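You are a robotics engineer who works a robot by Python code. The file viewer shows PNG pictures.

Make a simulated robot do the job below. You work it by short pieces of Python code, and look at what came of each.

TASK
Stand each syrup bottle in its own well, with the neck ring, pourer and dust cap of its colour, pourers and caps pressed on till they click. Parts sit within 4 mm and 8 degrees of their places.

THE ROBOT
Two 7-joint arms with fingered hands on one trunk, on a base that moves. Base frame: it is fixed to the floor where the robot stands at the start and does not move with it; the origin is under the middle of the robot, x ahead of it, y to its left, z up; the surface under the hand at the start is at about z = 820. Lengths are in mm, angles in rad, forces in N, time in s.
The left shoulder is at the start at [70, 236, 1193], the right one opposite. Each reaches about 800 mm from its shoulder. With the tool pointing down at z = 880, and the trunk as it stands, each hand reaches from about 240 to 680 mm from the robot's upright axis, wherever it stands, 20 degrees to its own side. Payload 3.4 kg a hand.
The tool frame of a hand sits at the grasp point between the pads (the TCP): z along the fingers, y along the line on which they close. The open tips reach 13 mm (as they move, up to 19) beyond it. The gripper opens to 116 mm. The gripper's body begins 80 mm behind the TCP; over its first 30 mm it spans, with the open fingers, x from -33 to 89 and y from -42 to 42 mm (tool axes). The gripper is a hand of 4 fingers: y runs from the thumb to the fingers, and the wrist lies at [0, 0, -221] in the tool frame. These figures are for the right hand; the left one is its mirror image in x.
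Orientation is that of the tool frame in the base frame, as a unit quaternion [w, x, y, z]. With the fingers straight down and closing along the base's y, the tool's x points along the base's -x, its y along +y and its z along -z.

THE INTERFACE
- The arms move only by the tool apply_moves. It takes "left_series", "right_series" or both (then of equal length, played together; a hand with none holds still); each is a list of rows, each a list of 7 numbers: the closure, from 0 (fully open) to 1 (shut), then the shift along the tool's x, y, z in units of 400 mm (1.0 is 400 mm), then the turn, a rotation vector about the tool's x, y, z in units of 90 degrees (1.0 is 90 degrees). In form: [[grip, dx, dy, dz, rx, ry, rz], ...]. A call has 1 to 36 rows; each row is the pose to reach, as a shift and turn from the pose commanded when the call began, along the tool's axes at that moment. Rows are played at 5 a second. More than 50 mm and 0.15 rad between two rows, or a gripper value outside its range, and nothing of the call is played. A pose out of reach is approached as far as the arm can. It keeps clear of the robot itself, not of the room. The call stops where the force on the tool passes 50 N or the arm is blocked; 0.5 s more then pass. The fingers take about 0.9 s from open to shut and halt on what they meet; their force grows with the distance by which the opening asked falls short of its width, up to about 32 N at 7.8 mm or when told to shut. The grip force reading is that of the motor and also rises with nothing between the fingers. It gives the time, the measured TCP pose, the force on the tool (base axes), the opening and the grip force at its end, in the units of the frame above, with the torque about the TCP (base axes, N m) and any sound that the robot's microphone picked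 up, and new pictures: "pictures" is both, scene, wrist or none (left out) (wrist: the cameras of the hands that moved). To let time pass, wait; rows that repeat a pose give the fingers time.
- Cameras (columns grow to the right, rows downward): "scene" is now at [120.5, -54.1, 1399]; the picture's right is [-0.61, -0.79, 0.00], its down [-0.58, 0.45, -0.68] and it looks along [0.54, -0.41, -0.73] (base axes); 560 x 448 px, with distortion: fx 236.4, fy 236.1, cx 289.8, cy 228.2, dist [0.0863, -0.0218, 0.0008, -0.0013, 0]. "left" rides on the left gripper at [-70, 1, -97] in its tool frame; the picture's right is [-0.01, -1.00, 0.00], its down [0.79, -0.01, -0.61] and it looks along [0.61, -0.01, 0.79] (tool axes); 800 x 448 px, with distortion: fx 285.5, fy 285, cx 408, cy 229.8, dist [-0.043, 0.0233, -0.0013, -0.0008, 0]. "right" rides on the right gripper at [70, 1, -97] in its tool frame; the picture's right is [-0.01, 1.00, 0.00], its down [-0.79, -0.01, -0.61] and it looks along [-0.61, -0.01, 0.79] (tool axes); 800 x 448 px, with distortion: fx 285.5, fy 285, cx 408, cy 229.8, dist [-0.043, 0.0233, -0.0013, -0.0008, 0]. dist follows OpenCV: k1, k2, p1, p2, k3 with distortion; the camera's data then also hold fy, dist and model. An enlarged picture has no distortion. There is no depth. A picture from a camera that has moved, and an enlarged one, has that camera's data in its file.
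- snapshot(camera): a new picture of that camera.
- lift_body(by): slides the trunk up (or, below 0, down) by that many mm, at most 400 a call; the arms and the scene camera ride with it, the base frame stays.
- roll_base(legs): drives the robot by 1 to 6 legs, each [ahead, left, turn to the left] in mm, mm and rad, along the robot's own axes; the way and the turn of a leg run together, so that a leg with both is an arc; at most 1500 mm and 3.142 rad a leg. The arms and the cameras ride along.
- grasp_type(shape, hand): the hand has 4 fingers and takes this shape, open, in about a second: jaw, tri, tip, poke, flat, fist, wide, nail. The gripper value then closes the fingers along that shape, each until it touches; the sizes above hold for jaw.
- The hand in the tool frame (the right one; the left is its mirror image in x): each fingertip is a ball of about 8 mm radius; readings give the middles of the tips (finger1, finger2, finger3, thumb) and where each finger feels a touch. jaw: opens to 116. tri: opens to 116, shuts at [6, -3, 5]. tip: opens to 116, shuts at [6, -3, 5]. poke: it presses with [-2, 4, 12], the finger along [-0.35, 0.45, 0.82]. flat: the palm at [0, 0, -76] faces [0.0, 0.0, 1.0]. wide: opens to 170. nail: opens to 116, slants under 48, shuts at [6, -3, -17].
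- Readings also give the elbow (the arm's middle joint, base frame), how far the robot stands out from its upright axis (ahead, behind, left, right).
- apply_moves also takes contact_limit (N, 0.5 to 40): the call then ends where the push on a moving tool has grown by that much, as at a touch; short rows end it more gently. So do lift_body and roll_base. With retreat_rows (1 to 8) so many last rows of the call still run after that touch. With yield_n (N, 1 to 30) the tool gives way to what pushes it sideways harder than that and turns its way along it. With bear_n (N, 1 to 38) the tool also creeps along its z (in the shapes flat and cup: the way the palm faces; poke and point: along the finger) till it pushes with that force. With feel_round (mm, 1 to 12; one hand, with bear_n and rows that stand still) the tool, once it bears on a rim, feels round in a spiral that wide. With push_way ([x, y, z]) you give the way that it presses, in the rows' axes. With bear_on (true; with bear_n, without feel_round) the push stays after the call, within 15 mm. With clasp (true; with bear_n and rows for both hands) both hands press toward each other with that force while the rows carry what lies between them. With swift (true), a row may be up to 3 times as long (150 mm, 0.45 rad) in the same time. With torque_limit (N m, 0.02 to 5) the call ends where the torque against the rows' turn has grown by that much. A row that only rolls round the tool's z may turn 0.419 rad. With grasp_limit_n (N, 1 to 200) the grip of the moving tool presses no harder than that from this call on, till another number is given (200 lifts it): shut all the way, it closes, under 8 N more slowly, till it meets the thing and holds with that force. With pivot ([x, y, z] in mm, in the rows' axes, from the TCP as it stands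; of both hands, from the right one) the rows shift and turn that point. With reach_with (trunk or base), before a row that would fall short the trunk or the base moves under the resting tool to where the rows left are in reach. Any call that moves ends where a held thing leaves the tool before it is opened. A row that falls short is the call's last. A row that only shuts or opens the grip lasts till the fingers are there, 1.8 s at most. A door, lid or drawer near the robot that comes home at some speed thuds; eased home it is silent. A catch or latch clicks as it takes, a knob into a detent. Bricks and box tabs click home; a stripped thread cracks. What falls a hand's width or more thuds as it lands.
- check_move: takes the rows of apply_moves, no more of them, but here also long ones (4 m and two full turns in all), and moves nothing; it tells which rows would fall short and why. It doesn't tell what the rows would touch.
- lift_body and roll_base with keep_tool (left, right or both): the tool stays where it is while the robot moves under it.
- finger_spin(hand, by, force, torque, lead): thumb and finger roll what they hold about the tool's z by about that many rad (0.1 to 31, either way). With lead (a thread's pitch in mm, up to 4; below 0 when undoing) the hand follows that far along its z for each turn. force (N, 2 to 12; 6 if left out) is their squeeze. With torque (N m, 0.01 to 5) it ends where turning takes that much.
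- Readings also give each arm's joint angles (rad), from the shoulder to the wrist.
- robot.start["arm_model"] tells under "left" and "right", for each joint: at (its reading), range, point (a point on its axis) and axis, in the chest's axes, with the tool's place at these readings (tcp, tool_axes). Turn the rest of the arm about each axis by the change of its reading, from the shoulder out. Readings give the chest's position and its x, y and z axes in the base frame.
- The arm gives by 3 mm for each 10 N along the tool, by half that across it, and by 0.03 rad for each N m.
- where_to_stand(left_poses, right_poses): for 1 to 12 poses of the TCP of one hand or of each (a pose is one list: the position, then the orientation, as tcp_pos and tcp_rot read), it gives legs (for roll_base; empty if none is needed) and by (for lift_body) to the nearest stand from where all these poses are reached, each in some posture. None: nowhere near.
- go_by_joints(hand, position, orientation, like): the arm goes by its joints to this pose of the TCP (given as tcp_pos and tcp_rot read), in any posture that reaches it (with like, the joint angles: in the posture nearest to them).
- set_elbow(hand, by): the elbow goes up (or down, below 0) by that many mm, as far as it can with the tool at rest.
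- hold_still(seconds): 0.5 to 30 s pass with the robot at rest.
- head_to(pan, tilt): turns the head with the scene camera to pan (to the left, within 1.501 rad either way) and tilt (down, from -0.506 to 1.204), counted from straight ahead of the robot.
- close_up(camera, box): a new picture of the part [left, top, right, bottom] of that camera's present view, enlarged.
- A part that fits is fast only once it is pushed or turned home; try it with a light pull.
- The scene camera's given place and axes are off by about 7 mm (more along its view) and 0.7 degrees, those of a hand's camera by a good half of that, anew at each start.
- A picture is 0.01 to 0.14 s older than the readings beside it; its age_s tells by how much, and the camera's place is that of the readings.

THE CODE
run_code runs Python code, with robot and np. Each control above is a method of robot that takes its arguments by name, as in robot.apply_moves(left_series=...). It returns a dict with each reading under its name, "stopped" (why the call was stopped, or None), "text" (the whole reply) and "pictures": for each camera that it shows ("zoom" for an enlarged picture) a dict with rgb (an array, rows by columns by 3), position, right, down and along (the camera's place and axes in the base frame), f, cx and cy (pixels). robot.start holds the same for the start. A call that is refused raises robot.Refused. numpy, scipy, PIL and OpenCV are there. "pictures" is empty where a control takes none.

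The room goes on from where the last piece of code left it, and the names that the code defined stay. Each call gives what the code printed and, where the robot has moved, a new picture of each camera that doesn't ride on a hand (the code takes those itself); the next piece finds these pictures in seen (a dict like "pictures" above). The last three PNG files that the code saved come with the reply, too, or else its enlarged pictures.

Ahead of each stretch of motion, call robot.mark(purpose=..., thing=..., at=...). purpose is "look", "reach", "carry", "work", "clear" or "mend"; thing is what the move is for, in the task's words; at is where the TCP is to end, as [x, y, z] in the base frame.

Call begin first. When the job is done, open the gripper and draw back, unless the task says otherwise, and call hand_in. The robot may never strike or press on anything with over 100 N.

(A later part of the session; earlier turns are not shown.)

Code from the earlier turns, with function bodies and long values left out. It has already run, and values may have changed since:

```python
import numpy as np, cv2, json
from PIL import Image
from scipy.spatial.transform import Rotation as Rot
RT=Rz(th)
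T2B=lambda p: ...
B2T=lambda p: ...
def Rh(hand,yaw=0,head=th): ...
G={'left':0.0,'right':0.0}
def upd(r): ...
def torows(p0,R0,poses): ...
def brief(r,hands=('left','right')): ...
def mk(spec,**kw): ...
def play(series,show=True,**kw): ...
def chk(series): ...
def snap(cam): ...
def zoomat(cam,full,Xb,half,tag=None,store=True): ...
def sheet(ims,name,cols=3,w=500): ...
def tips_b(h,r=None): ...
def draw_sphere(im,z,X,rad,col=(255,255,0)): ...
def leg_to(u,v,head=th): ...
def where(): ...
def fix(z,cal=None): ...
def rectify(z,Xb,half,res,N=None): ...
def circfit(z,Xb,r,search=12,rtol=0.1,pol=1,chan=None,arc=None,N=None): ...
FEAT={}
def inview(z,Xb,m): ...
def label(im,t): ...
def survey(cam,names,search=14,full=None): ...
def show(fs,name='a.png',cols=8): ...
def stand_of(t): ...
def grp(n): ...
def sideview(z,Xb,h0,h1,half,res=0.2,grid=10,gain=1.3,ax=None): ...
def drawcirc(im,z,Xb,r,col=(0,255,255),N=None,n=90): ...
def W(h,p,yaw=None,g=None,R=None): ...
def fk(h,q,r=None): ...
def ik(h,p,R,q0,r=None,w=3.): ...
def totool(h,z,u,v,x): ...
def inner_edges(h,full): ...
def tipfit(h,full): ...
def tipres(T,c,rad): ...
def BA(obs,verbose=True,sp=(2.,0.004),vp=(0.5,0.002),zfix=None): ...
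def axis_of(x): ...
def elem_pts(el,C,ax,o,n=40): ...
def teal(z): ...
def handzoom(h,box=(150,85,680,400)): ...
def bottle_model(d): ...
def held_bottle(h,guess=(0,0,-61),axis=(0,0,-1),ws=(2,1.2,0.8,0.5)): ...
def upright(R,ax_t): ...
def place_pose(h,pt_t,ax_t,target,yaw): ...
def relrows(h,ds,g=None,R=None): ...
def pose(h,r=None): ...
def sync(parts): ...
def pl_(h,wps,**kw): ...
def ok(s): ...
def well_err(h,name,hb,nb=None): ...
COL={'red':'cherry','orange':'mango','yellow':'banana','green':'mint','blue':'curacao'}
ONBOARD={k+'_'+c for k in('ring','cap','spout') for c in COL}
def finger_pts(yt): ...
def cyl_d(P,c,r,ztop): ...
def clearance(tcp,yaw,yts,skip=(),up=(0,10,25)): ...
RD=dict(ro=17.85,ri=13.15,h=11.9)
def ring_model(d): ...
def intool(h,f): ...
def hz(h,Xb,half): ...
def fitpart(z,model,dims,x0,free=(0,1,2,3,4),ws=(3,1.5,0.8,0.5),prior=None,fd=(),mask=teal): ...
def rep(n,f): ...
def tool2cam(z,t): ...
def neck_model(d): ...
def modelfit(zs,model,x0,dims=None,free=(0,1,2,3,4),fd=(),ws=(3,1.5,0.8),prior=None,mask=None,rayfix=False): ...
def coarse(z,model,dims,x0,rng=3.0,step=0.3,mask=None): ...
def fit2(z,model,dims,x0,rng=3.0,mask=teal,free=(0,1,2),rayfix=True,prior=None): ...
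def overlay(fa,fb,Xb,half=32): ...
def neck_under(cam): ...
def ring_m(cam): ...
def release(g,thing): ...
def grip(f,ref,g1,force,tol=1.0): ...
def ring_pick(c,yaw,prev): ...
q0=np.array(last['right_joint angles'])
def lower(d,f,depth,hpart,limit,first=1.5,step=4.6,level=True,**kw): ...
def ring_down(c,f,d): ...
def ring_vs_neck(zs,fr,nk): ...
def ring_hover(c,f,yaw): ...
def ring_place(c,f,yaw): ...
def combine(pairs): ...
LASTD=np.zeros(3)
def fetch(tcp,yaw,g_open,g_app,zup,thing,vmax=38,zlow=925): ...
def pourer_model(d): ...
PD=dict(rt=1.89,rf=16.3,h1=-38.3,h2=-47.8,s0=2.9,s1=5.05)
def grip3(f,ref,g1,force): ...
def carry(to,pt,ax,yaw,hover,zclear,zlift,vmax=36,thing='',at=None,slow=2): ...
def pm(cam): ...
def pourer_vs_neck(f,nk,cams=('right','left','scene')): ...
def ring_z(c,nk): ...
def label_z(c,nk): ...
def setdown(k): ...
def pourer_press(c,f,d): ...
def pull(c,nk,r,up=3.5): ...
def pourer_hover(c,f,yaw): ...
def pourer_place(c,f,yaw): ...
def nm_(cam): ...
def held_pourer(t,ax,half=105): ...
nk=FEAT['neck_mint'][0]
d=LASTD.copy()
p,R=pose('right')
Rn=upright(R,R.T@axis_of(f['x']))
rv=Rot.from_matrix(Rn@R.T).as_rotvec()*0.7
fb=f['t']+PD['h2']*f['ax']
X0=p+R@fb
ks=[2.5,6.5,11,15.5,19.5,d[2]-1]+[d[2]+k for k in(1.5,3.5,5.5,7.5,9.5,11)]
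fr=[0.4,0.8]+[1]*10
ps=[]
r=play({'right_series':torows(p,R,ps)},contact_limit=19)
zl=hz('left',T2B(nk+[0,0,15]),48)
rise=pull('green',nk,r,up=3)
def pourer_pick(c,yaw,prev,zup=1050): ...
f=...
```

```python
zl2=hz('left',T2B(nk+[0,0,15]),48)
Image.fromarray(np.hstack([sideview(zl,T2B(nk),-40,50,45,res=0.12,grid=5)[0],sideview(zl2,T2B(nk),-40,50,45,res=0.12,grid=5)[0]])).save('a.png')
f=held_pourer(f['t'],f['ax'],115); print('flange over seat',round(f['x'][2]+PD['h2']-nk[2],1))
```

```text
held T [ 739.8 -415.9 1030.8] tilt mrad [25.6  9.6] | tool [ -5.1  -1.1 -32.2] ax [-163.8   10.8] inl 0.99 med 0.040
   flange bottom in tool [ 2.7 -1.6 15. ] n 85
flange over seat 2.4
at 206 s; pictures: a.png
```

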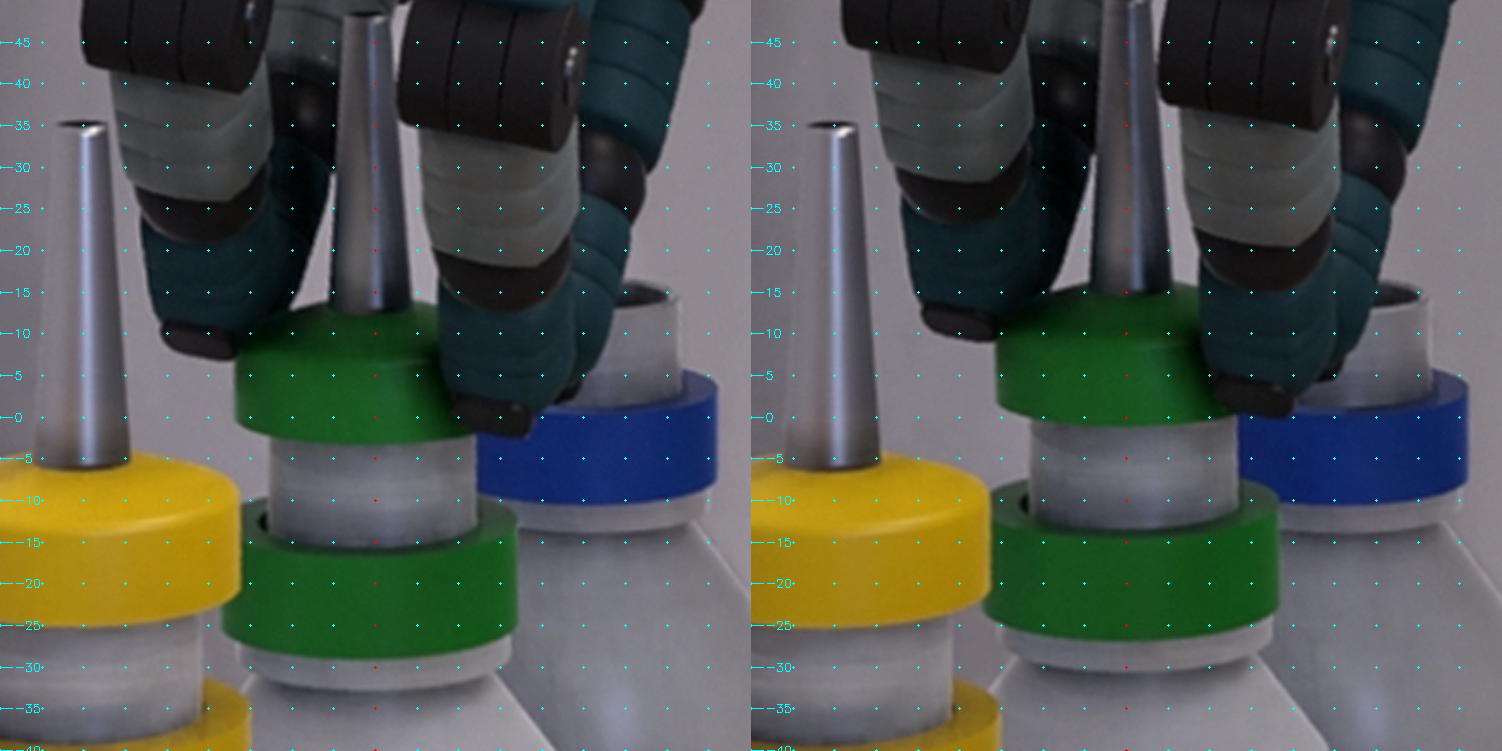

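```python
def pull(c,nk,r,up=3.0,zc=5):
    """unload, then a light pull: the bottle must come along (seen from the side)"""
    X=T2B([nk[0],nk[1],nk[2]+zc]); z0=hz('left',X,48); F=max(r['right_force'][2],0); k=F*0.58+up
    r=play({'right_series':relrows('right',[[0,0,k*s] for s in (0.35,0.7,1,1)])}); z1=hz('left',X,48)
    m=lambda d:[('c',0,RD['ro'],-85,85),('c',-RD['h'],RD['ro'],-85,85),('l',-1,RD['ro'],-11,RD['ro']),('c',0,RD['ri'],-60,60)]
    out=[]
    for z,e in((z0,0),(z1,up*0.7)):
        fr=fit2(z,m,{},[nk[0],nk[1],nk[2]-12+e,0,0],rng=4); out.append(fr['x'][2])
    print('ring rose by %.1f mm'%(out[1]-out[0]))
    Image.fromarray(np.hstack([sideview(z,T2B(nk),-45,62,45,res=0.15,grid=5)[0] for z in(z0,z1)])).save('b.png'); return out[1]-out[0]
setdown(2.7)
f=pourer_pick('blue',np.radians(3),'green pourer',zup=1052)
```

```text
t 206.5 stopped: None {}
  right T [ 739.9 -413.4  996.5] z-axis [0.137, 0.019, -0.99] F [0.  0.  1.7] gap 11.6 gf 14.8 q [1.567, 0.834, -1.497, 1.758, -1.658, 1.541, 2.389]
t 208.0 stopped: None {}
  right T [ 740.  -413.5  996.3] z-axis [0.135, 0.018, -0.991] F [ 0.2 -0.6  0.2] gap 25.0 gf 0.1 q [1.567, 0.833, -1.497, 1.758, -1.658, 1.541, 2.389]
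t 211.4 stopped: None {}
  right T [ 623.3 -404.3  863.2] z-axis [-0.001, 0.004, -1.0] F [-0.4  0.   0.5] gap 33.9 gf 0.0 q [1.307, 0.953, -1.646, 2.065, -1.845, 1.388, 2.656]
pourer T [ 620.3 -407.1  896.2] tilt mrad [0. 0.] | tool [  1.9  -1.1 -34.1] ax [-0.  3.] inl 1.00 med 0.032
t 213.4 stopped: None {}
  right T [ 622.2 -406.   862.1] z-axis [-0.001, 0.004, -1.0] F [0.2 0.  0.1] gap 9.5 gf 10.6 q [1.306, 0.956, -1.646, 2.068, -1.847, 1.386, 2.656]
t 213.7 stopped: None {}
  right T [ 622.2 -406.   862.1] z-axis [-0.001, 0.004, -1.0] F [ 1.  -0.5  0.2] gap 9.3 gf 10.5 q [1.306, 0.956, -1.646, 2.068, -1.847, 1.386, 2.656]
  tips [[19.1, 9.4, 2.6], [-19.1, 7.7, 1.8], [-19.5, -9.9, 3.2], [19.2, -9.3, 3.4]] touch [[13.9, 7.4, 3.9], [-13.9, 5.3, 3.0], [-14.3, -6.9, 3.6], [14.6, -5.7, 3.0]]
held T [ 620.3 -407.7  898.3] tilt mrad [ 4.8 -0.9] | tool [  1.8  -0.3 -36.4] ax [-4.3  2. ] inl 1.00 med 0.019
   flange bottom in tool [ 2.  -0.4 11.4] n 92
at 214 s; pictures: scene, a.png
```

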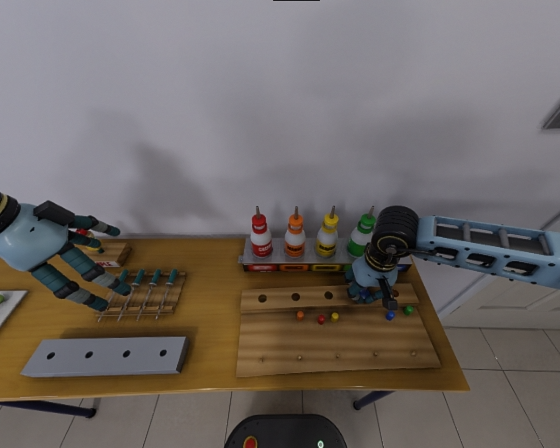

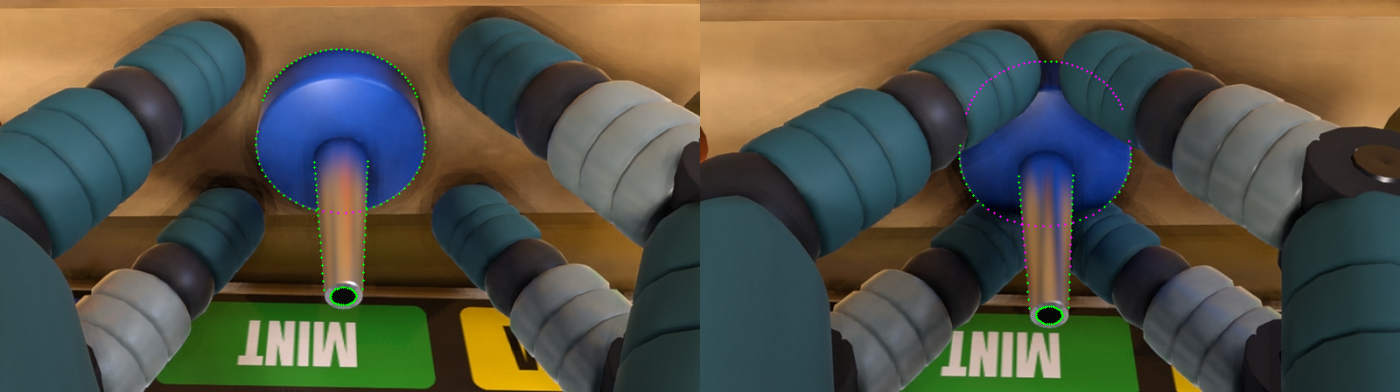

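```python
BIAS=np.array([1.0,0,0])
f,rise=pourer_place('blue',f,0.05)
```

```text
t 216.9 stopped: None {}
  right T [ 740.7 -496.6 1020.9] z-axis [0.001, 0.004, -1.0] F [-0.3  0.4 -0.8] gap 8.3 gf 14.8 q [1.585, 0.927, -1.442, 1.593, -1.559, 1.703, 2.183]
  touch [[13.9, 6.5, 3.2], [-15.0, 4.6, 4.2], [-14.0, -5.5, 3.3], [15.3, -5.7, 3.7]]
held T [ 739.1 -495.8 1054.8] tilt mrad [25.4 15.6] | tool [ -0.2  -0.  -34.9] ax [-28.   18.1] inl 0.99 med 0.041
   flange bottom in tool [ 1.2 -0.9 12.9] n 85
  by the right camera and the stored neck [-2.1  1.7 26.4]
    left part-target [-0.5  2.  27.7] resid [0.15, 0.03, 0.11] n 118 79 inl 0.69 0.77
    scene part-target [-0.9  1.3 27.8] resid [-0.15, -0.03, -0.13] n 87 71 inl 0.79 0.90
   combined [-0.34, 1.01, 27.46] sd [0.34, 0.43, 0.3]
t 219.3 stopped: None {'heard': 'snap'}
  right T [ 741.1 -496.7  992.9] z-axis [0.032, 0.019, -0.999] F [ 0.8 -0.8 18.2] gap 9.0 gf 14.4 q [1.559, 0.962, -1.496, 1.627, -1.578, 1.597, 2.18]
held T [ 739.2 -497.6 1028.4] tilt mrad [8.3 4.7] | tool [ -1.1  -0.  -35.2] ax [-42.8  21.6] inl 0.99 med 0.048
   flange bottom in tool [ 1.  -1.1 12.6] n 88
flange over mouth -0.1
t 220.4 stopped: None {}
  right T [ 740.1 -497.8  997.9] z-axis [0.027, 0.019, -0.999] F [-0.   0.6 -0.9] gap 8.8 gf 14.7 q [1.567, 0.963, -1.489, 1.634, -1.573, 1.614, 2.185]
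ring rose by 3.0 mm
at 220 s; pictures: scene, a.png, b.png
```

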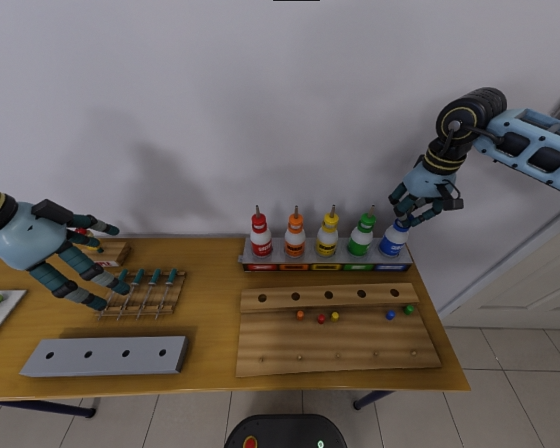

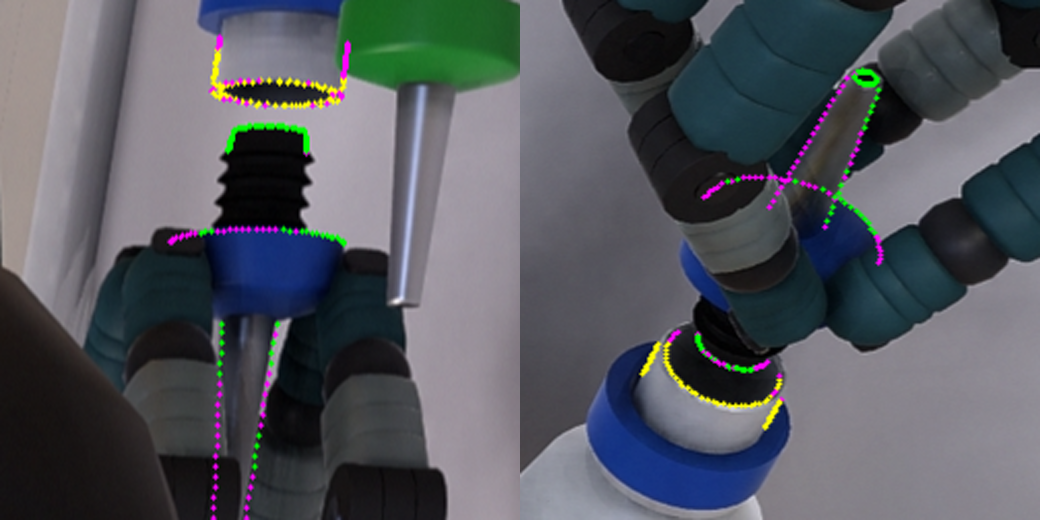

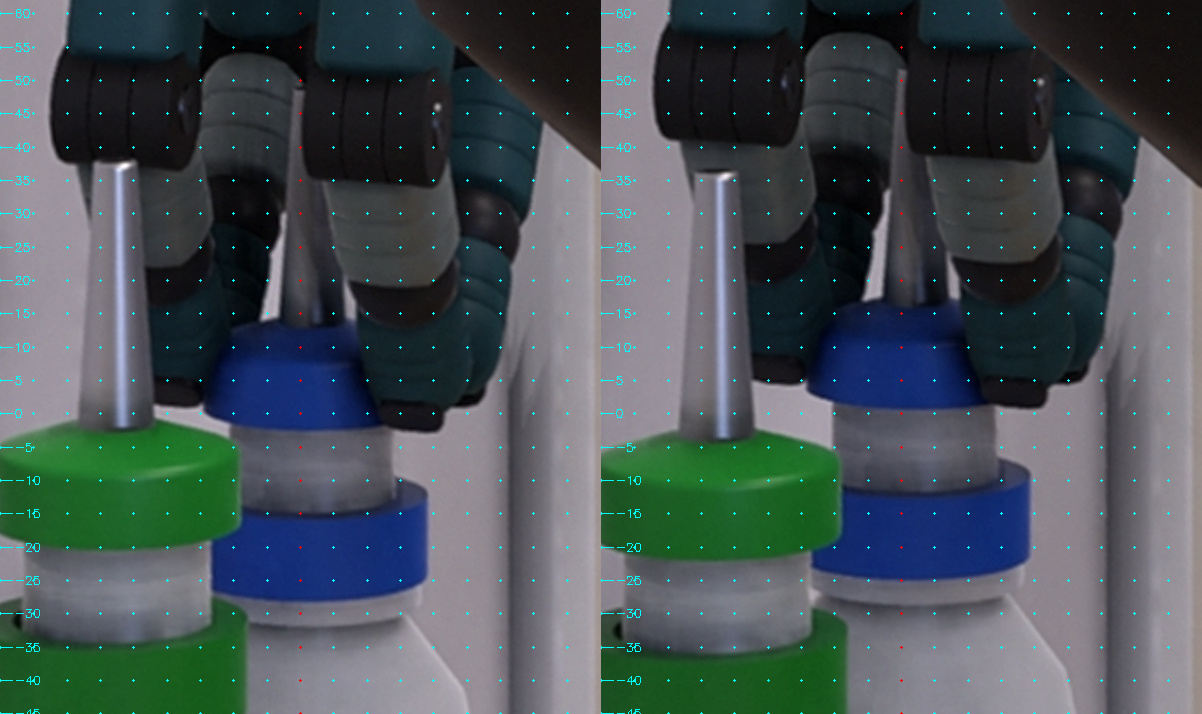

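```python
CD=dict(r=7.5,h=23.2,rt=4.0)
def cap_model(d): return [('l',-4,d['r'],-d['h']+0.7,d['r']),('c',-d['h'],d['r'],-80,80),('c',-1.6,d['r']-0.6,100,260)]
ims=[]
for c in COL:
    p=FEAT['cap_'+c][0]; z=hz('scene',T2B(p),47); fz=fit2(z,cap_model,CD,[p[0],p[1],850,0,0],rng=2.4,mask=None); x=fz['x'][:3]; x=x+fz['rdir']*(850-x[2])/fz['rdir'][2]
    print(c,p,x,'inl %.2f'%fz['inl']); ims.append(overlay(fz,fz,T2B(p-[0,0,10]),22))
sheet(ims,'a.png',cols=5,w=300)
def cap_tcp(c,yaw,z=844.0):
    p=FEAT['cap_'+c][0]; return np.array([p[0]-19*np.cos(yaw),p[1]-19*np.sin(yaw),z])
for c,sk in [('blue',()),('green',('cap_blue',)),('yellow',()),('red',()),('red',('cap_yellow',)),('yellow',('cap_red',)),('orange',('cap_red',))]:
    out=[]
    for y in np.radians(np.arange(-20,100,10)):
        t=cap_tcp(c,y); q,e=ik('right',T2B(t),Rh('right',y),q0+[-0.3,0.3,-0.2,0.8,-0.3,-0.3,0.6-y+0.6]); cl=clearance(t,y,(21,17,13,8),skip=('cap_'+c,)+sk)
        out.append((int(round(np.degrees(y))),round(cl[0]),float(round(q[6],1))))
    print(c,sk,out)
```

```text
red [ 566.2 -304.4  850.2] [ 565.4 -303.7  850. ] inl 0.94
orange [ 575.  -256.3  849.5] [ 574.2 -255.7  850. ] inl 0.96
yellow [ 571.3 -336.   849.8] [ 570.5 -335.2  850. ] inl 0.99
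green [ 588.4 -509.2  849.8] [ 587.8 -509.7  850. ] inl 0.93
blue [ 575.7 -464.1  849.8] [ 575.1 -464.4  850. ] inl 1.00
blue () [(-20, 5, 3.0), (-10, 7, 2.8), (0, 3, 2.7), (10, 0, 2.5), (20, 0, 2.3), (30, 2, 2.1), (40, -2, 1.9), (50, -5, 1.7), (60, -9, 1.5), (70, -13, 1.4), (80, -12, 1.2), (90, -10, 1.0)]
green ('cap_blue',) [(-20, -6, 2.9), (-10, -1, 2.7), (0, 4, 2.5), (10, 1, 2.3), (20, -4, 2.1), (30, -8, 1.9), (40, -11, 1.7), (50, -12, 1.5), (60, -14, 1.4), (70, -14, 1.2), (80, -15, 1.0), (90, -16, 0.8)]
yellow () [(-20, -1, 3.0), (-10, -6, 3.0), (0, -9, 3.0), (10, -10, 2.9), (20, -9, 2.7), (30, -5, 2.5), (40, -3, 2.3), (50, -6, 2.1), (60, -8, 1.9), (70, -9, 1.8), (80, -10, 1.6), (90, -11, 1.4)]
red () [(-20, -1, 3.0), (-10, -6, 3.0), (0, -9, 3.0), (10, -10, 3.0), (20, -9, 2.8), (30, -5, 2.6), (40, 0, 2.4), (50, -3, 2.2), (60, -5, 2.0), (70, -7, 1.8), (80, -8, 1.7), (90, -9, 1.5)]
red ('cap_yellow',) [(-20, 3, 3.0), (-10, 1, 3.0), (0, 3, 3.0), (10, 6, 3.0), (20, 10, 2.8), (30, 5, 2.6), (40, 1, 2.4), (50, -3, 2.2), (60, -5, 2.0), (70, -7, 1.8), (80, -8, 1.7), (90, -8, 1.5)]
yellow ('cap_red',) [(-20, 4, 3.0), (-10, 8, 3.0), (0, 14, 3.0), (10, 11, 2.9), (20, 6, 2.7), (30, 1, 2.5), (40, -3, 2.3), (50, -6, 2.1), (60, -8, 1.9), (70, -9, 1.8), (80, -10, 1.6), (90, -11, 1.4)]
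orange ('cap_red',) [(-20, -3, 3.0), (-10, 2, 3.0), (0, 7, 3.0), (10, 4, 3.0), (20, -1, 2.8), (30, -5, 2.6), (40, -8, 2.5), (50, -11, 2.3), (60, -12, 2.1), (70, -13, 1.9), (80, -14, 1.7), (90, -14, 1.5)]
at 220 s; pictures: a.png
```

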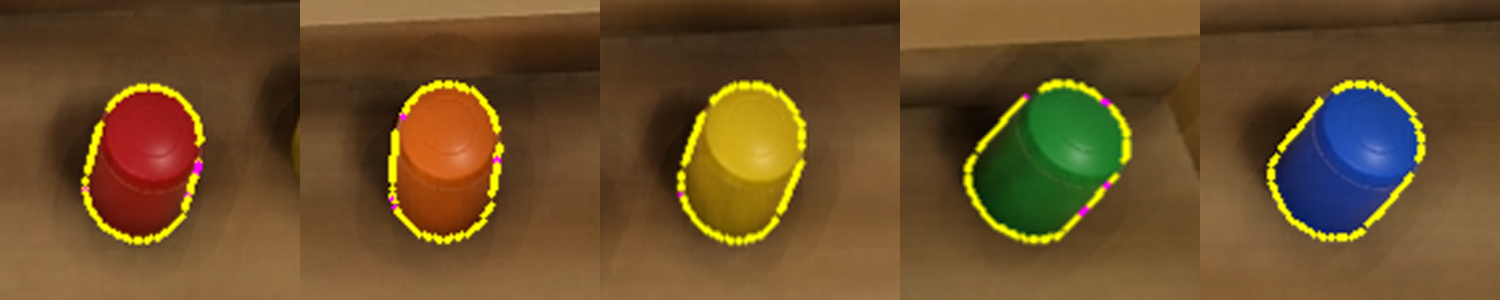

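```python
for c,p in dict(red=(565.7,-303.9),orange=(574.5,-255.9),yellow=(570.8,-335.4),green=(588.0,-509.4),blue=(575.4,-464.1)).items(): FEAT['cap_'+c][0]=np.array([*p,850.])
for z_ in (845,847,848.5):
  for c,sk in [('blue',()),('green',('cap_blue',)),('yellow',()),('red',())]:
    out=[]
    for y in np.radians([-35,-30,-25,-20,-10,-5,0,5,30,35,40,45,50]):
        t=cap_tcp(c,y,z_); cl=clearance(t,y,(19.5,17,13,8),skip=('cap_'+c,)+sk)
        out.append((int(round(np.degrees(y))),round(cl[0],1)))
    print(z_,c,out)
```

```text
845 blue [(-35, -0.4), (-30, 1.4), (-25, 3.4), (-20, 5.5), (-10, 7.8), (-5, 5.7), (0, 3.9), (5, 2.5), (30, 3.3), (35, 1.3), (40, -0.5), (45, -2.0), (50, -3.5)]
845 green [(-35, -9.3), (-30, -7.6), (-25, -6.4), (-20, -4.6), (-10, -0.4), (-5, 1.9), (0, 4.2), (5, 4.1), (30, -6.5), (35, -7.7), (40, -9.4), (45, -10.2), (50, -10.6)]
845 yellow [(-35, -1.0), (-30, 0.7), (-25, 1.6), (-20, -0.7), (-10, -5.3), (-5, -7.4), (0, -8.5), (5, -8.6), (30, -4.5), (35, -2.3), (40, -1.1), (45, -2.7), (50, -4.2)]
845 red [(-35, 2.2), (-30, 3.8), (-25, 1.6), (-20, -0.7), (-10, -5.3), (-5, -7.4), (0, -8.5), (5, -8.6), (30, -4.5), (35, -2.3), (40, 0.0), (45, 0.5), (50, -1.0)]
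847 blue [(-35, 0.5), (-30, 2.3), (-25, 4.2), (-20, 6.2), (-10, 8.6), (-5, 6.7), (0, 5.0), (5, 3.8), (30, 4.1), (35, 2.2), (40, 0.4), (45, -1.2), (50, -2.6)]
847 green [(-35, -8.2), (-30, -7.5), (-25, -5.7), (-20, -3.8), (-10, 0.2), (-5, 2.3), (0, 4.4), (5, 4.3), (30, -5.8), (35, -7.6), (40, -8.2), (45, -9.2), (50, -10.6)]
847 yellow [(-35, -0.3), (-30, 1.5), (-25, 1.9), (-20, -0.4), (-10, -4.6), (-5, -6.1), (0, -7.3), (5, -8.2), (30, -4.0), (35, -1.9), (40, -0.3), (45, -1.8), (50, -3.2)]
847 red [(-35, 3.2), (-30, 4.0), (-25, 1.9), (-20, -0.4), (-10, -4.6), (-5, -6.1), (0, -7.3), (5, -8.2), (30, -4.0), (35, -1.9), (40, 0.3), (45, 1.6), (50, 0.0)]
848.5 blue [(-35, 1.2), (-30, 2.8), (-25, 4.7), (-20, 6.7), (-10, 9.2), (-5, 7.4), (0, 5.8), (5, 4.6), (30, 4.6), (35, 2.8), (40, 1.1), (45, -0.4), (50, -1.6)]
848.5 green [(-35, -7.7), (-30, -6.4), (-25, -5.2), (-20, -3.5), (-10, 0.4), (-5, 2.5), (0, 4.5), (5, 4.4), (30, -5.2), (35, -6.5), (40, -7.8), (45, -9.2), (50, -9.7)]
848.5 yellow [(-35, -0.3), (-30, 1.7), (-25, 2.0), (-20, -0.1), (-10, -4.1), (-5, -5.8), (0, -7.2), (5, -8.0), (30, -3.5), (35, -1.5), (40, 0.5), (45, -1.0), (50, -2.3)]
848.5 red [(-35, 3.9), (-30, 4.1), (-25, 2.0), (-20, -0.1), (-10, -4.1), (-5, -5.8), (0, -7.2), (5, -8.0), (30, -3.5), (35, -1.5), (40, 0.5), (45, 2.2), (50, 0.8)]
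at 220 s; pictures: none, as the robot has not moved
```

```python
def cap_tcp(c,yaw,z=847.0):
    p=FEAT['cap_'+c][0]; return np.array([p[0]-18*np.cos(yaw),p[1]-18*np.sin(yaw),z])
CREF=np.array([-17.2,-0.4,-3.0])
def cap_seen(c):
    p=FEAT['cap_'+c][0]; z=hz('right',T2B(p-[0,0,10]),62)
    m=lambda d:cap_model(d)+[('c',0,d['rt'],0,351)]
    f=fit2(z,m,CD,[*p,0,0],rng=3.6,rayfix=True); rep('cap',f); return f
setdown(4.8)
release(0.70,'blue pourer')
yaw=np.radians(-7); t=cap_tcp('blue',yaw)
r=fetch(t+[0,0,22],yaw,0.70,0.775,1052,'blue dust cap',zlow=925); print(r['right_fingertips'])
f=cap_seen('blue')
f2=modelfit(f['z'],lambda d:cap_model(d)+[('c',0,d['rt'],0,351)],f['x'],CD,free=(0,1,2),fd=('r','h','rt'),ws=(0.8,0.5),mask=teal,rayfix=True); print(f2['x'],f2['dims'],f2['inl'])
Image.fromarray(f['ims'][0]).resize((1200,672)).save('a.png')
```

```text
t 221.1 stopped: None {}
  right T [ 741.1 -498.5  993.7] z-axis [0.027, 0.019, -0.999] F [0.5 0.2 0.6] gap 8.8 gf 14.9 q [1.56, 0.963, -1.491, 1.632, -1.576, 1.606, 2.182]
t 222.5 stopped: None {}
  right T [ 741.  -497.6  993.5] z-axis [0.027, 0.019, -0.999] F [-0.7  0.2  0.2] gap 36.2 gf 0.1 q [1.559, 0.963, -1.491, 1.63, -1.578, 1.606, 2.182]
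t 225.8 stopped: None {}
  right T [ 556.5 -463.5  869. ] z-axis [-0.003, -0.003, -1.0] F [-0.5 -1.4  0.7] gap 25.4 gf 0.2 q [1.302, 1.279, -1.688, 2.34, -1.894, 1.363, 2.779]
[[19.0, 21.2, 5.2], [-18.9, 20.7, 4.3], [-20.1, -21.2, 5.1], [17.6, -20.5, 5.5]]
cap T [ 576.1 -465.1  850.6] tilt mrad [0. 0.] | tool [-18.2   0.4  19.5] ax [ 1.9 -3.6] inl 0.76 med 0.093
[ 576.4 -465.1  850.9    0.     0. ] {'r': np.float64(7.615299215408278), 'h': np.float64(23.82482540526363), 'rt': np.float64(4.264933309380748)} 0.9324324324324325
at 226 s; pictures: scene, a.png
```

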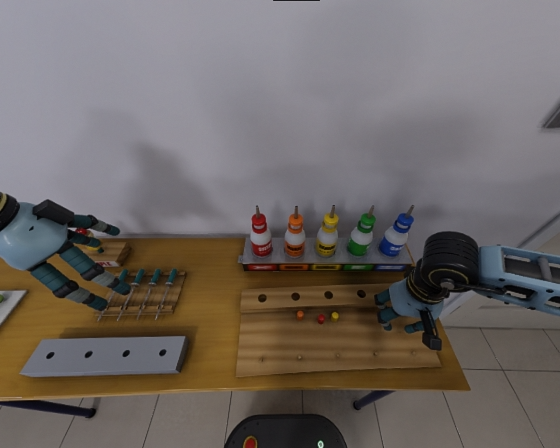

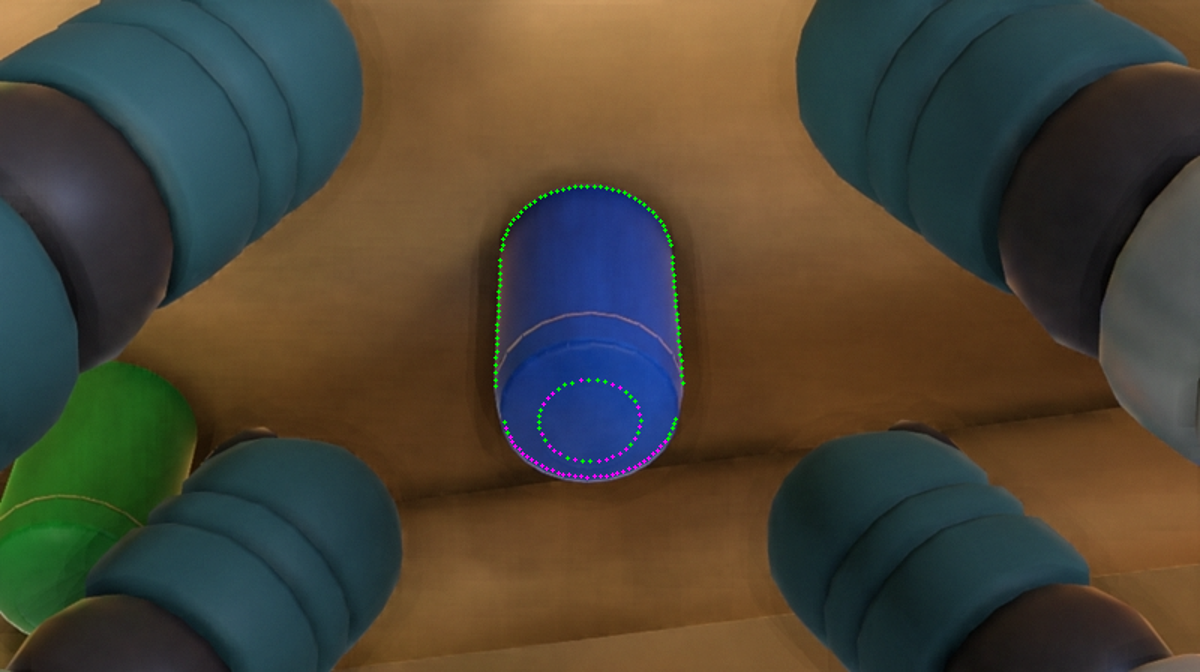

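```python
CD=dict(r=7.55,h=23.8,rt=4.25,hs=-4.6,he=-1.4,re=7.1)
def cap_model(d): return [('l',-4,d['r'],-d['h']+0.7,d['r']),('c',-d['h'],d['r'],-80,80),('c',d['he'],d['re'],100,260),('c',0,d['rt'],0,351)]
f2=modelfit(f['z'],cap_model,f2['x'],CD,free=(0,1,2),fd=('he','re'),ws=(0.8,0.5),mask=teal,rayfix=True); CD.update(f2['dims']); print(f2['x'],CD,f2['inl'])
CREF=np.array([-17.2,-0.4,-3.3])
def cap_grip(f,g1,force=20):
    e=f['t']-CREF; rows=[[g1,e[0]/400,e[1]/400,e[2]*s/400,0,0,0] for s in (0.2,0.55,0.87,1,1)]+[[1,*(e/400).tolist(),0,0,0]]
    r=play({'right_series':rows},grasp_limit_n=force); G['right']=1.0; print('  tips',r['right_fingertips'],'touch',r.get('right_touch')); return r
def held_cap(t,ax,half=70):
    p,R=pose('right'); z=hz('right',p+R@[-18,0,14],half); best=None
    for da in (0,-0.06,0.06):
        ax2=np.array(ax)+[da,0,0]; t2=np.array(t)+[8*da,0,0]; a=RT.T@R@ax2
        x=coarse(z,cap_model,CD,[*B2T(tool2cam(z,t2)),a[0]/a[2],a[1]/a[2]],2.1,mask=teal)
        f=fitpart(z,cap_model,CD,x,ws=(1.0,0.7,0.45),prior=[1.5,1.5,1.5,.1,.1])
        if best is None or f['n']>best['n']: best=f
    f=best; rep('held',f); print('   cap foot in tool',f['t']-CD['h']*f['ax'],'n',f['n']); return f
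r=cap_grip(f,0.775)
f=held_cap(CREF,np.array([0,0,-1.])); Image.fromarray(f['ims'][0]).resize((1200,672)).save('a.png')
```

```text
[ 576.4 -465.1  850.8    0.     0. ] {'r': 7.55, 'h': 23.8, 'rt': 4.25, 'hs': -4.6, 'he': np.float64(-1.5405924951251897), 're': np.float64(7.079101073867767)} 0.9375
t 228.7 stopped: None {}
  right T [ 559.9 -461.8  845.1] z-axis [-0.003, -0.003, -1.0] F [-0.3 -1.  -0.4] gap 0.4 gf 20.4 q [1.253, 1.25, -1.714, 2.295, -1.953, 1.314, 2.782]
  tips [[19.8, 5.9, 4.4], [-18.5, 11.4, 4.0], [-19.5, -12.1, 4.8], [18.5, -3.6, 4.4]] touch [None, [-18.4, 6.7, 3.2], [-19.5, -6.4, 3.4], None]
held T [ 579.5 -466.3  846.3] tilt mrad [122.4 -23.2] | tool [-21.   -0.3  -1.5] ax [-122.4  -11.9] inl 0.95 med 0.046
   cap foot in tool [-18.1   0.   22.1] n 114
at 229 s; pictures: scene, a.png
```

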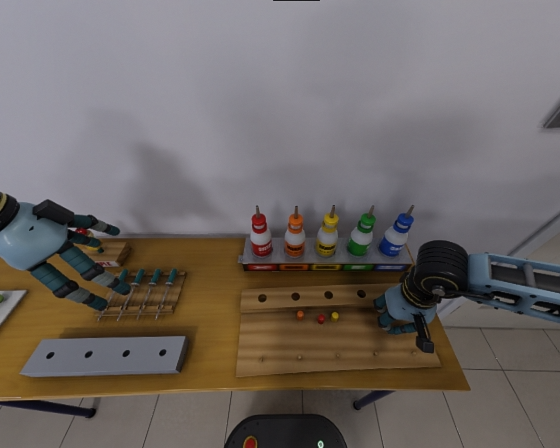

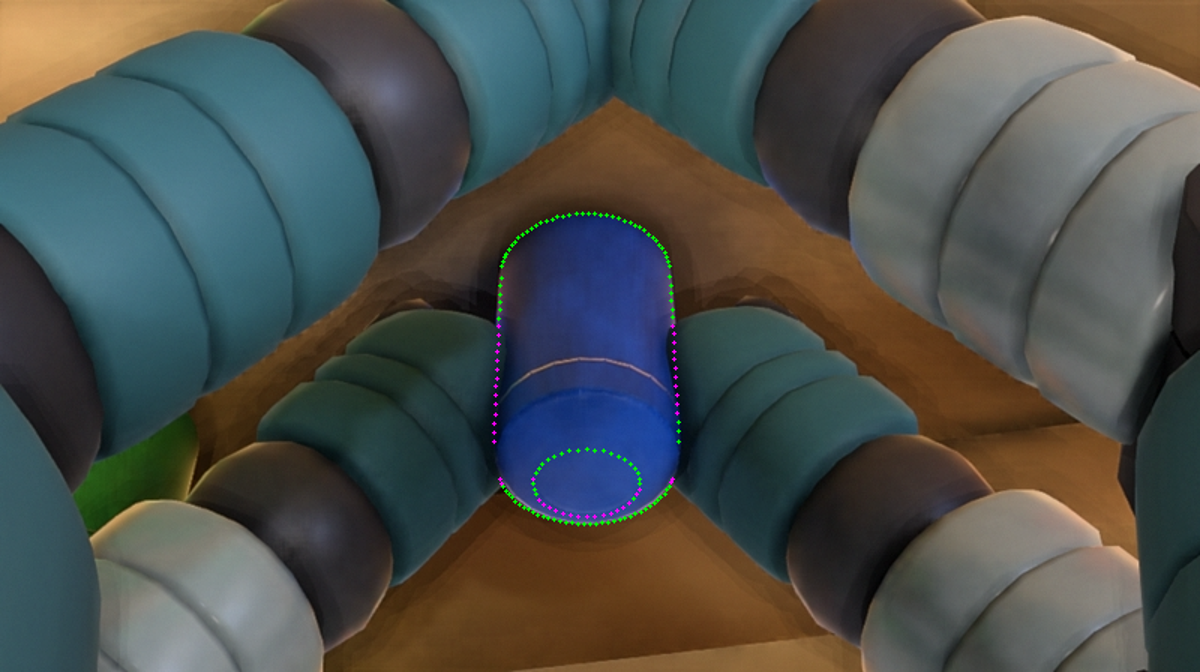

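```python
zpre=f2 and None
X=T2B([577,-465,840]); zl=hz('left',X,48); zs=hz('scene',X,47); sheet([zl,zs],'a.png',cols=2,w=750)
```

```text
at 229 s; pictures: a.png
```

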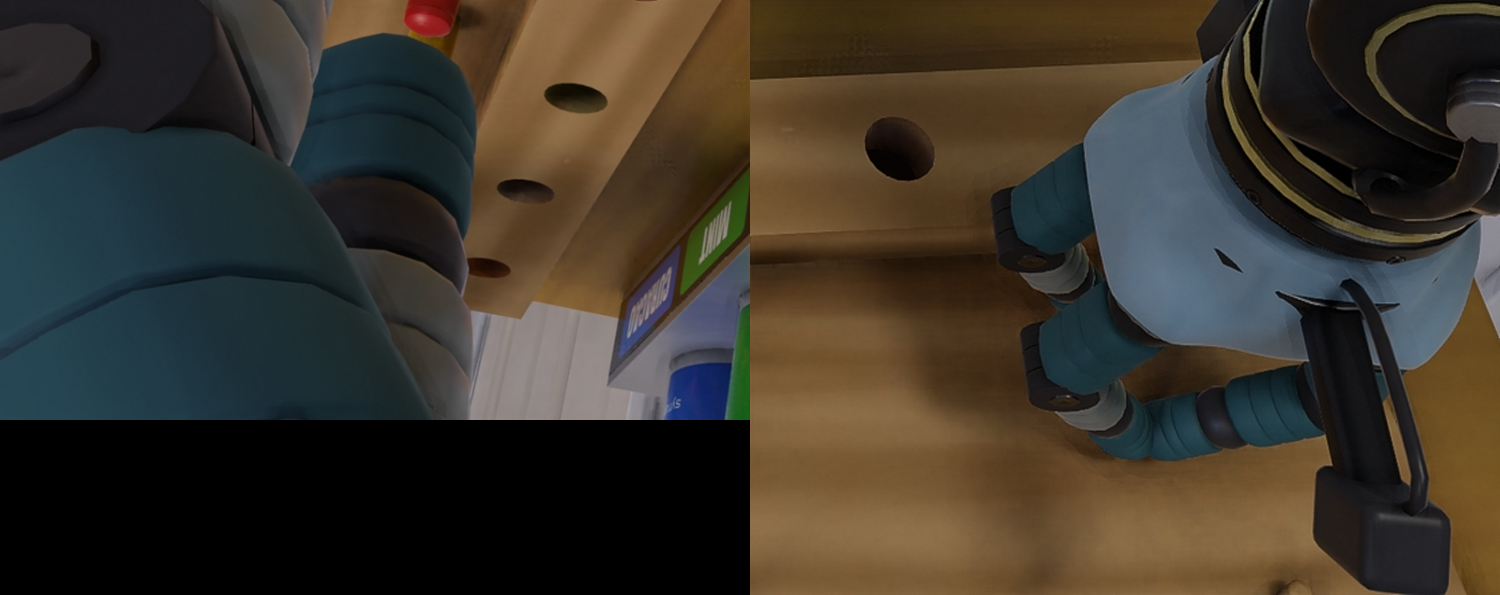

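```python
TOP={}; ims=[]
def spout_m(cam):
    if cam=='left': return lambda d:[('l',-1,2.88,-34,5.05),('c',-0.2,2.8,100,260),('c',-47.8,16.3,-80,80),('l',-39.5,16.3,-47,16.3)]
    return lambda d:[('c',0,1.89,0,351),('l',-1.5,2.9,-34,5.05),('c',-47.8,16.3,-70,70),('c',-38.3,16.3,90,270)]
for c,n in COL.items():
    nk=FEAT['neck_'+n][0]; X=nk+[0,0,47.8]; fs_=[]
    for cam in('scene','left'):
        z=hz(cam,T2B(X-[0,0,22]),48); fz=fit2(z,spout_m(cam),{},[*X,0,0],rng=4,mask=None); fs_.append(fz); ims.append(overlay(fz,fz,T2B(X-[0,0,22]),38))
    x=fs_[0]['x'][:3]; x=x+fs_[0]['rdir']*(X[2]-x[2])/fs_[0]['rdir'][2]; TOP[c]=x
    print(c,'scene',x,'inl %.2f'%fs_[0]['inl'],'left',fs_[1]['x'][:3],'inl %.2f'%fs_[1]['inl'])
sheet(ims[0::2]+ims[1::2],'a.png',cols=5,w=300)
```

```text
red scene [ 741.5 -159.7 1028.5] inl 0.91 left [ 740.9 -160.8 1027.4] inl 0.90
orange scene [ 740.6 -246.4 1028.5] inl 0.95 left [ 738.8 -245.7 1028.3] inl 0.93
yellow scene [ 742.9 -329.  1028.5] inl 0.88 left [ 740.8 -328.6 1028.3] inl 0.94
green scene [ 740.9 -414.8 1028.5] inl 0.89 left [ 739.6 -415.7 1028.2] inl 0.76
blue scene [ 740.5 -500.3 1028.5] inl 0.93 left [ 738.3 -498.7 1028.4] inl 0.89
at 229 s; pictures: a.png
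```

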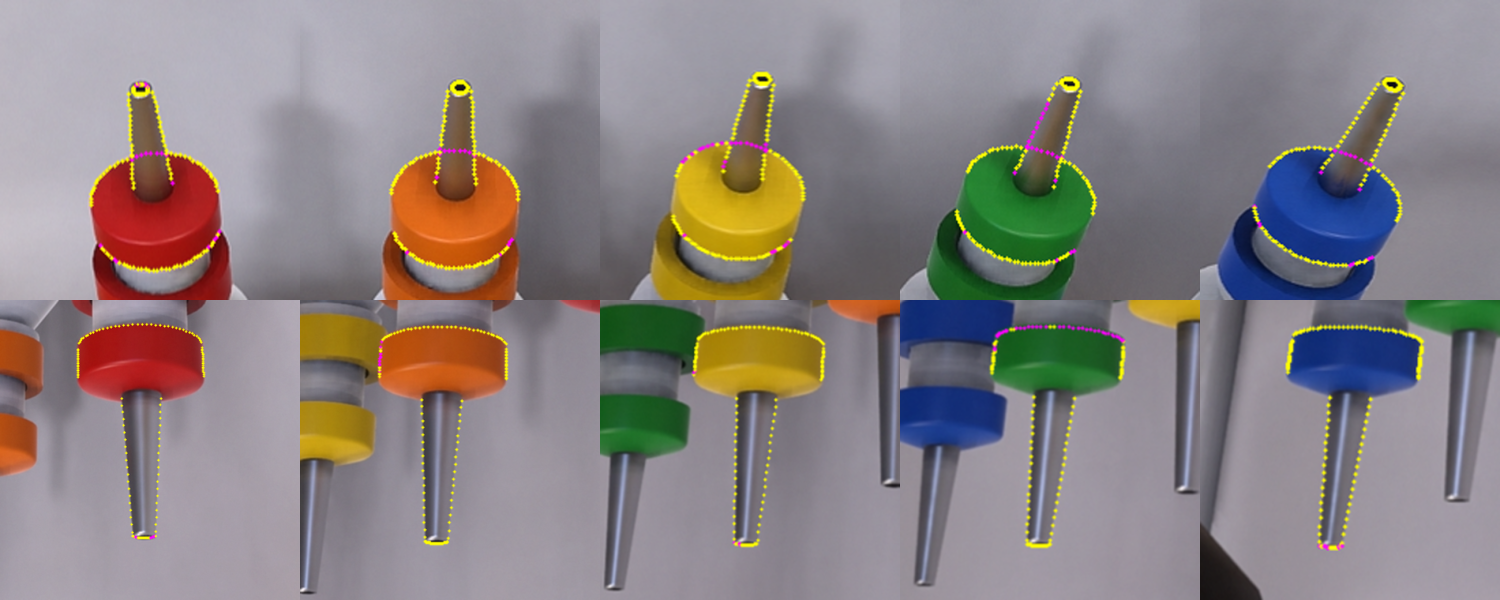

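```python
def cap_carry(c,f,yaw,hover=6):
    foot=f['t']-CD['h']*f['ax']
    r=carry(TOP[c]-[1,0,0],foot,f['ax'],yaw,hover,1068,885,thing=c+' dust cap',at=TOP[c]+[-19,0,0])
    print('  touch',r.get('right_touch')); ONBOARD.discard('cap_'+c); return r
r=cap_carry('blue',f,0.0)
f=held_cap(f['t'],f['ax'],85); Image.fromarray(f['ims'][0]).resize((1200,672)).save('a.png')
zl=hz('left',T2B(TOP['blue']),48); zs=hz('scene',T2B(TOP['blue']),47)
Image.fromarray(np.hstack([sideview(z_,T2B(TOP['blue']),-35,45,30,res=0.1,grid=5)[0] for z_ in(zl,zs)])).save('b.png')
```

```text
t 232.0 stopped: None {}
  right T [ 717.8 -500.4 1056.3] z-axis [0.125, -0.009, -0.992] F [ 0.1  0.2 -0.6] gap 0.4 gf 20.1 q [1.639, 1.061, -1.408, 1.819, -1.578, 1.688, 2.325]
  touch [None, [-17.3, 6.5, 3.8], [-18.9, -7.4, 3.9], None]
held T [ 740.2 -501.5 1057.8] tilt mrad [15.4  3.3] | tool [-23.3  -0.1   1. ] ax [-142.    -3.9] inl 0.88 med 0.060
   cap foot in tool [-19.9  -0.1  24.5] n 110
at 232 s; pictures: scene, a.png, b.png
```

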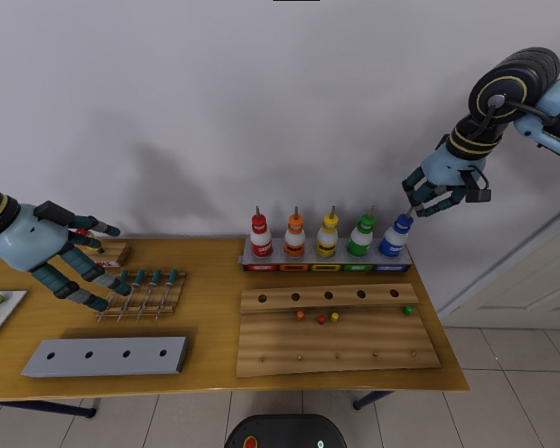

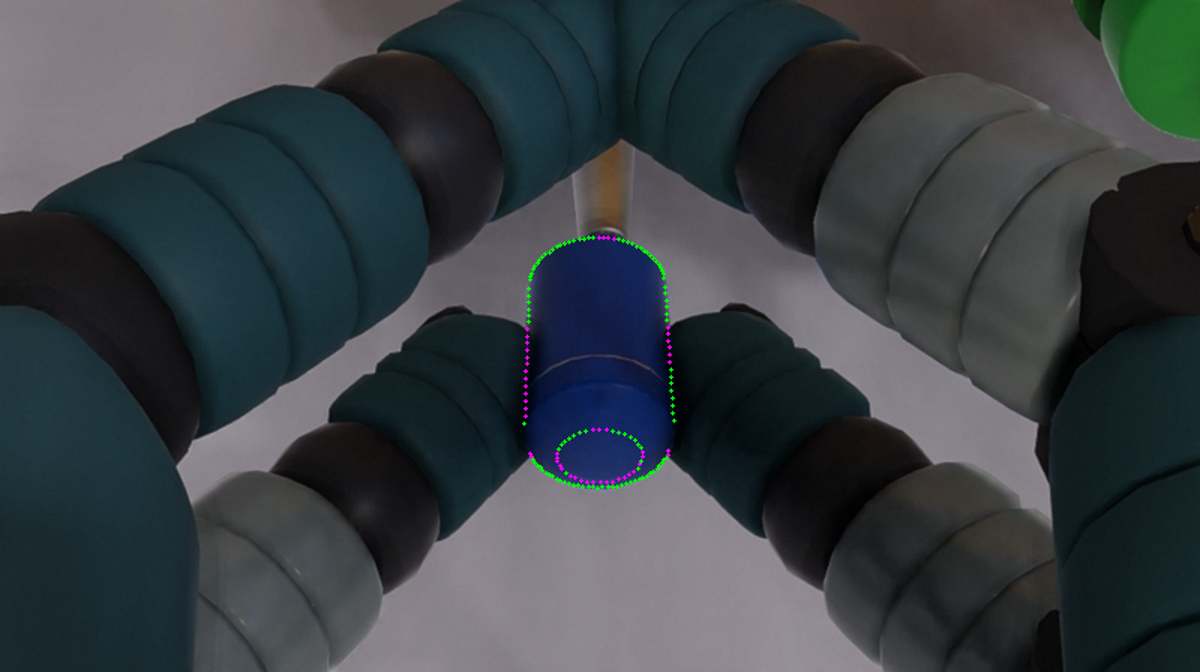

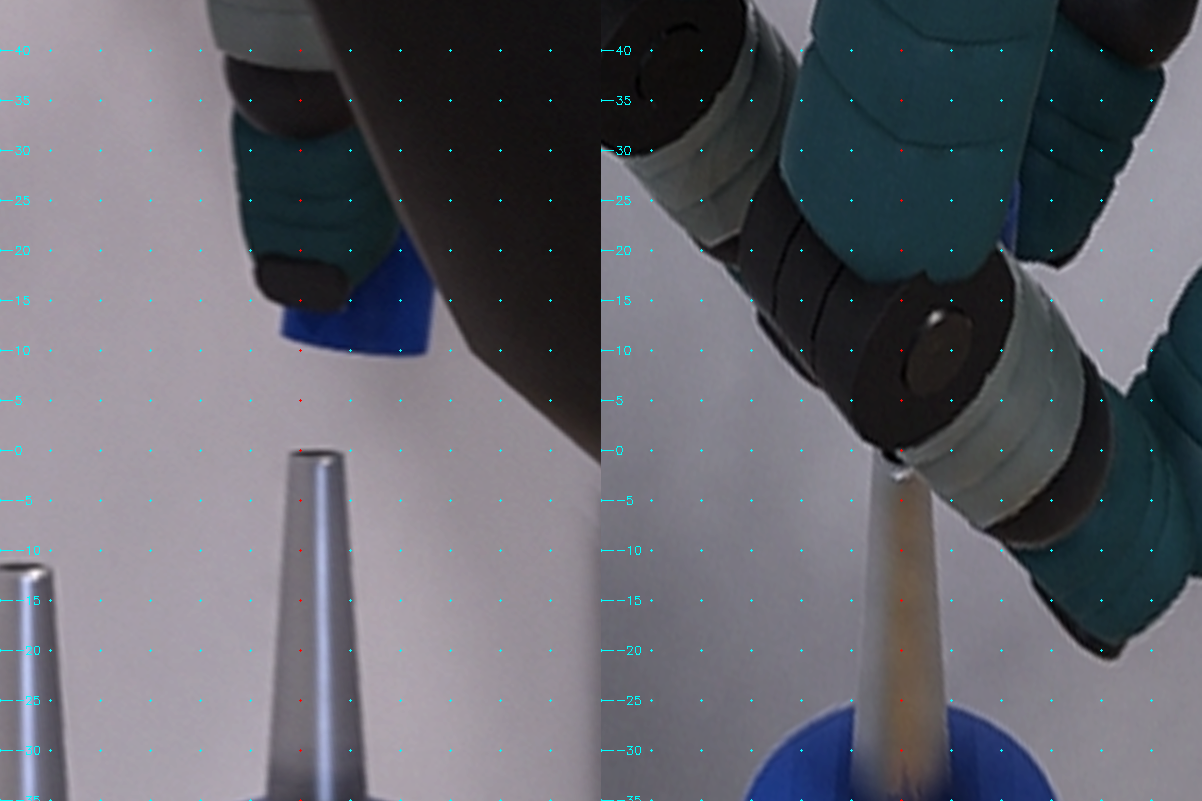

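```python
def capfoot_m(cam):
    if cam=='left': return lambda d:[('c',0,7.42,-88,88),('l',0.6,7.42,9,7.45)]
    return lambda d:[('l',0.7,7.48,19.8,7.48),('c',0,7.45,-80,80),('c',22.2,7.05,100,260)]
def tip_m(cam):
    if cam=='left': return lambda d:[('l',-1,2.88,-30,4.8),('c',-0.2,2.8,100,260)]
    return lambda d:[('l',-1.5,2.9,-30,4.8),('c',-0.3,2.85,-100,100),('c',0,1.89,-90,90)]
def cap_vs_tip(c,foot_t,ax_t,rng=3.0):
    p,R=pose('right'); a=RT.T@R@ax_t; tl=[a[0]/a[2],a[1]/a[2]]; T=TOP[c]; pairs=[];ims=[]
    zr=hz('right',p+R@[-18,0,20],85); zl=hz('left',T2B(T),48)
    x0=B2T(tool2cam(zr,foot_t))
    far=fit2(zr,capfoot_m('right'),{},[*x0,*tl],rng=rng); fbr=fit2(zr,tip_m('right'),{},[*T,0,0],rng=3.6)
    fbl=fit2(zl,tip_m('left'),{},[*T,0,0],rng=4,mask=None)
    fal=fit2(zl,capfoot_m('left'),{},[*(fbl['x'][:3]+far['x'][:3]-fbr['x'][:3]),*tl],rng=4.5)
    ft=modelfit(zl,capfoot_m('left'),fal['x'],{},free=(0,1,2,3),ws=(0.8,0.5),mask=teal,rayfix=True); print('  lean by tool',np.array(tl)*1000,'lean seen from the side',round(ft['x'][3]*1000),'n',ft['n'])
    Image.fromarray(np.hstack([overlay(far,fbr,T2B(T+[0,0,8]),32),overlay(fal,fbl,T2B(T+[0,0,0]),32)])).save('a.png')
    return combine([(far,fbr),(fal,fbl)]),far,ft
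d,far,ft=cap_vs_tip('blue',np.array([-17.2,-0.3,20.5]),np.array([0,0,-1.])); print(far['t'])
```

```text
lean by tool [-126.4    9. ] lean seen from the side -132 n 53
    right part-target [-2.6 -0.7 10.4] resid [0.08, 0.05, 0.08] n 87 59 inl 0.98 0.86
    left part-target [-3.5 -1.  10.9] resid [-0.16, -0.04, -0.12] n 54 79 inl 0.84 0.99
   combined [-3.39, -0.72, 11.03] sd [0.28, 0.29, 0.26]
[-17.6  -0.1  20.2]
at 232 s; pictures: a.png
```

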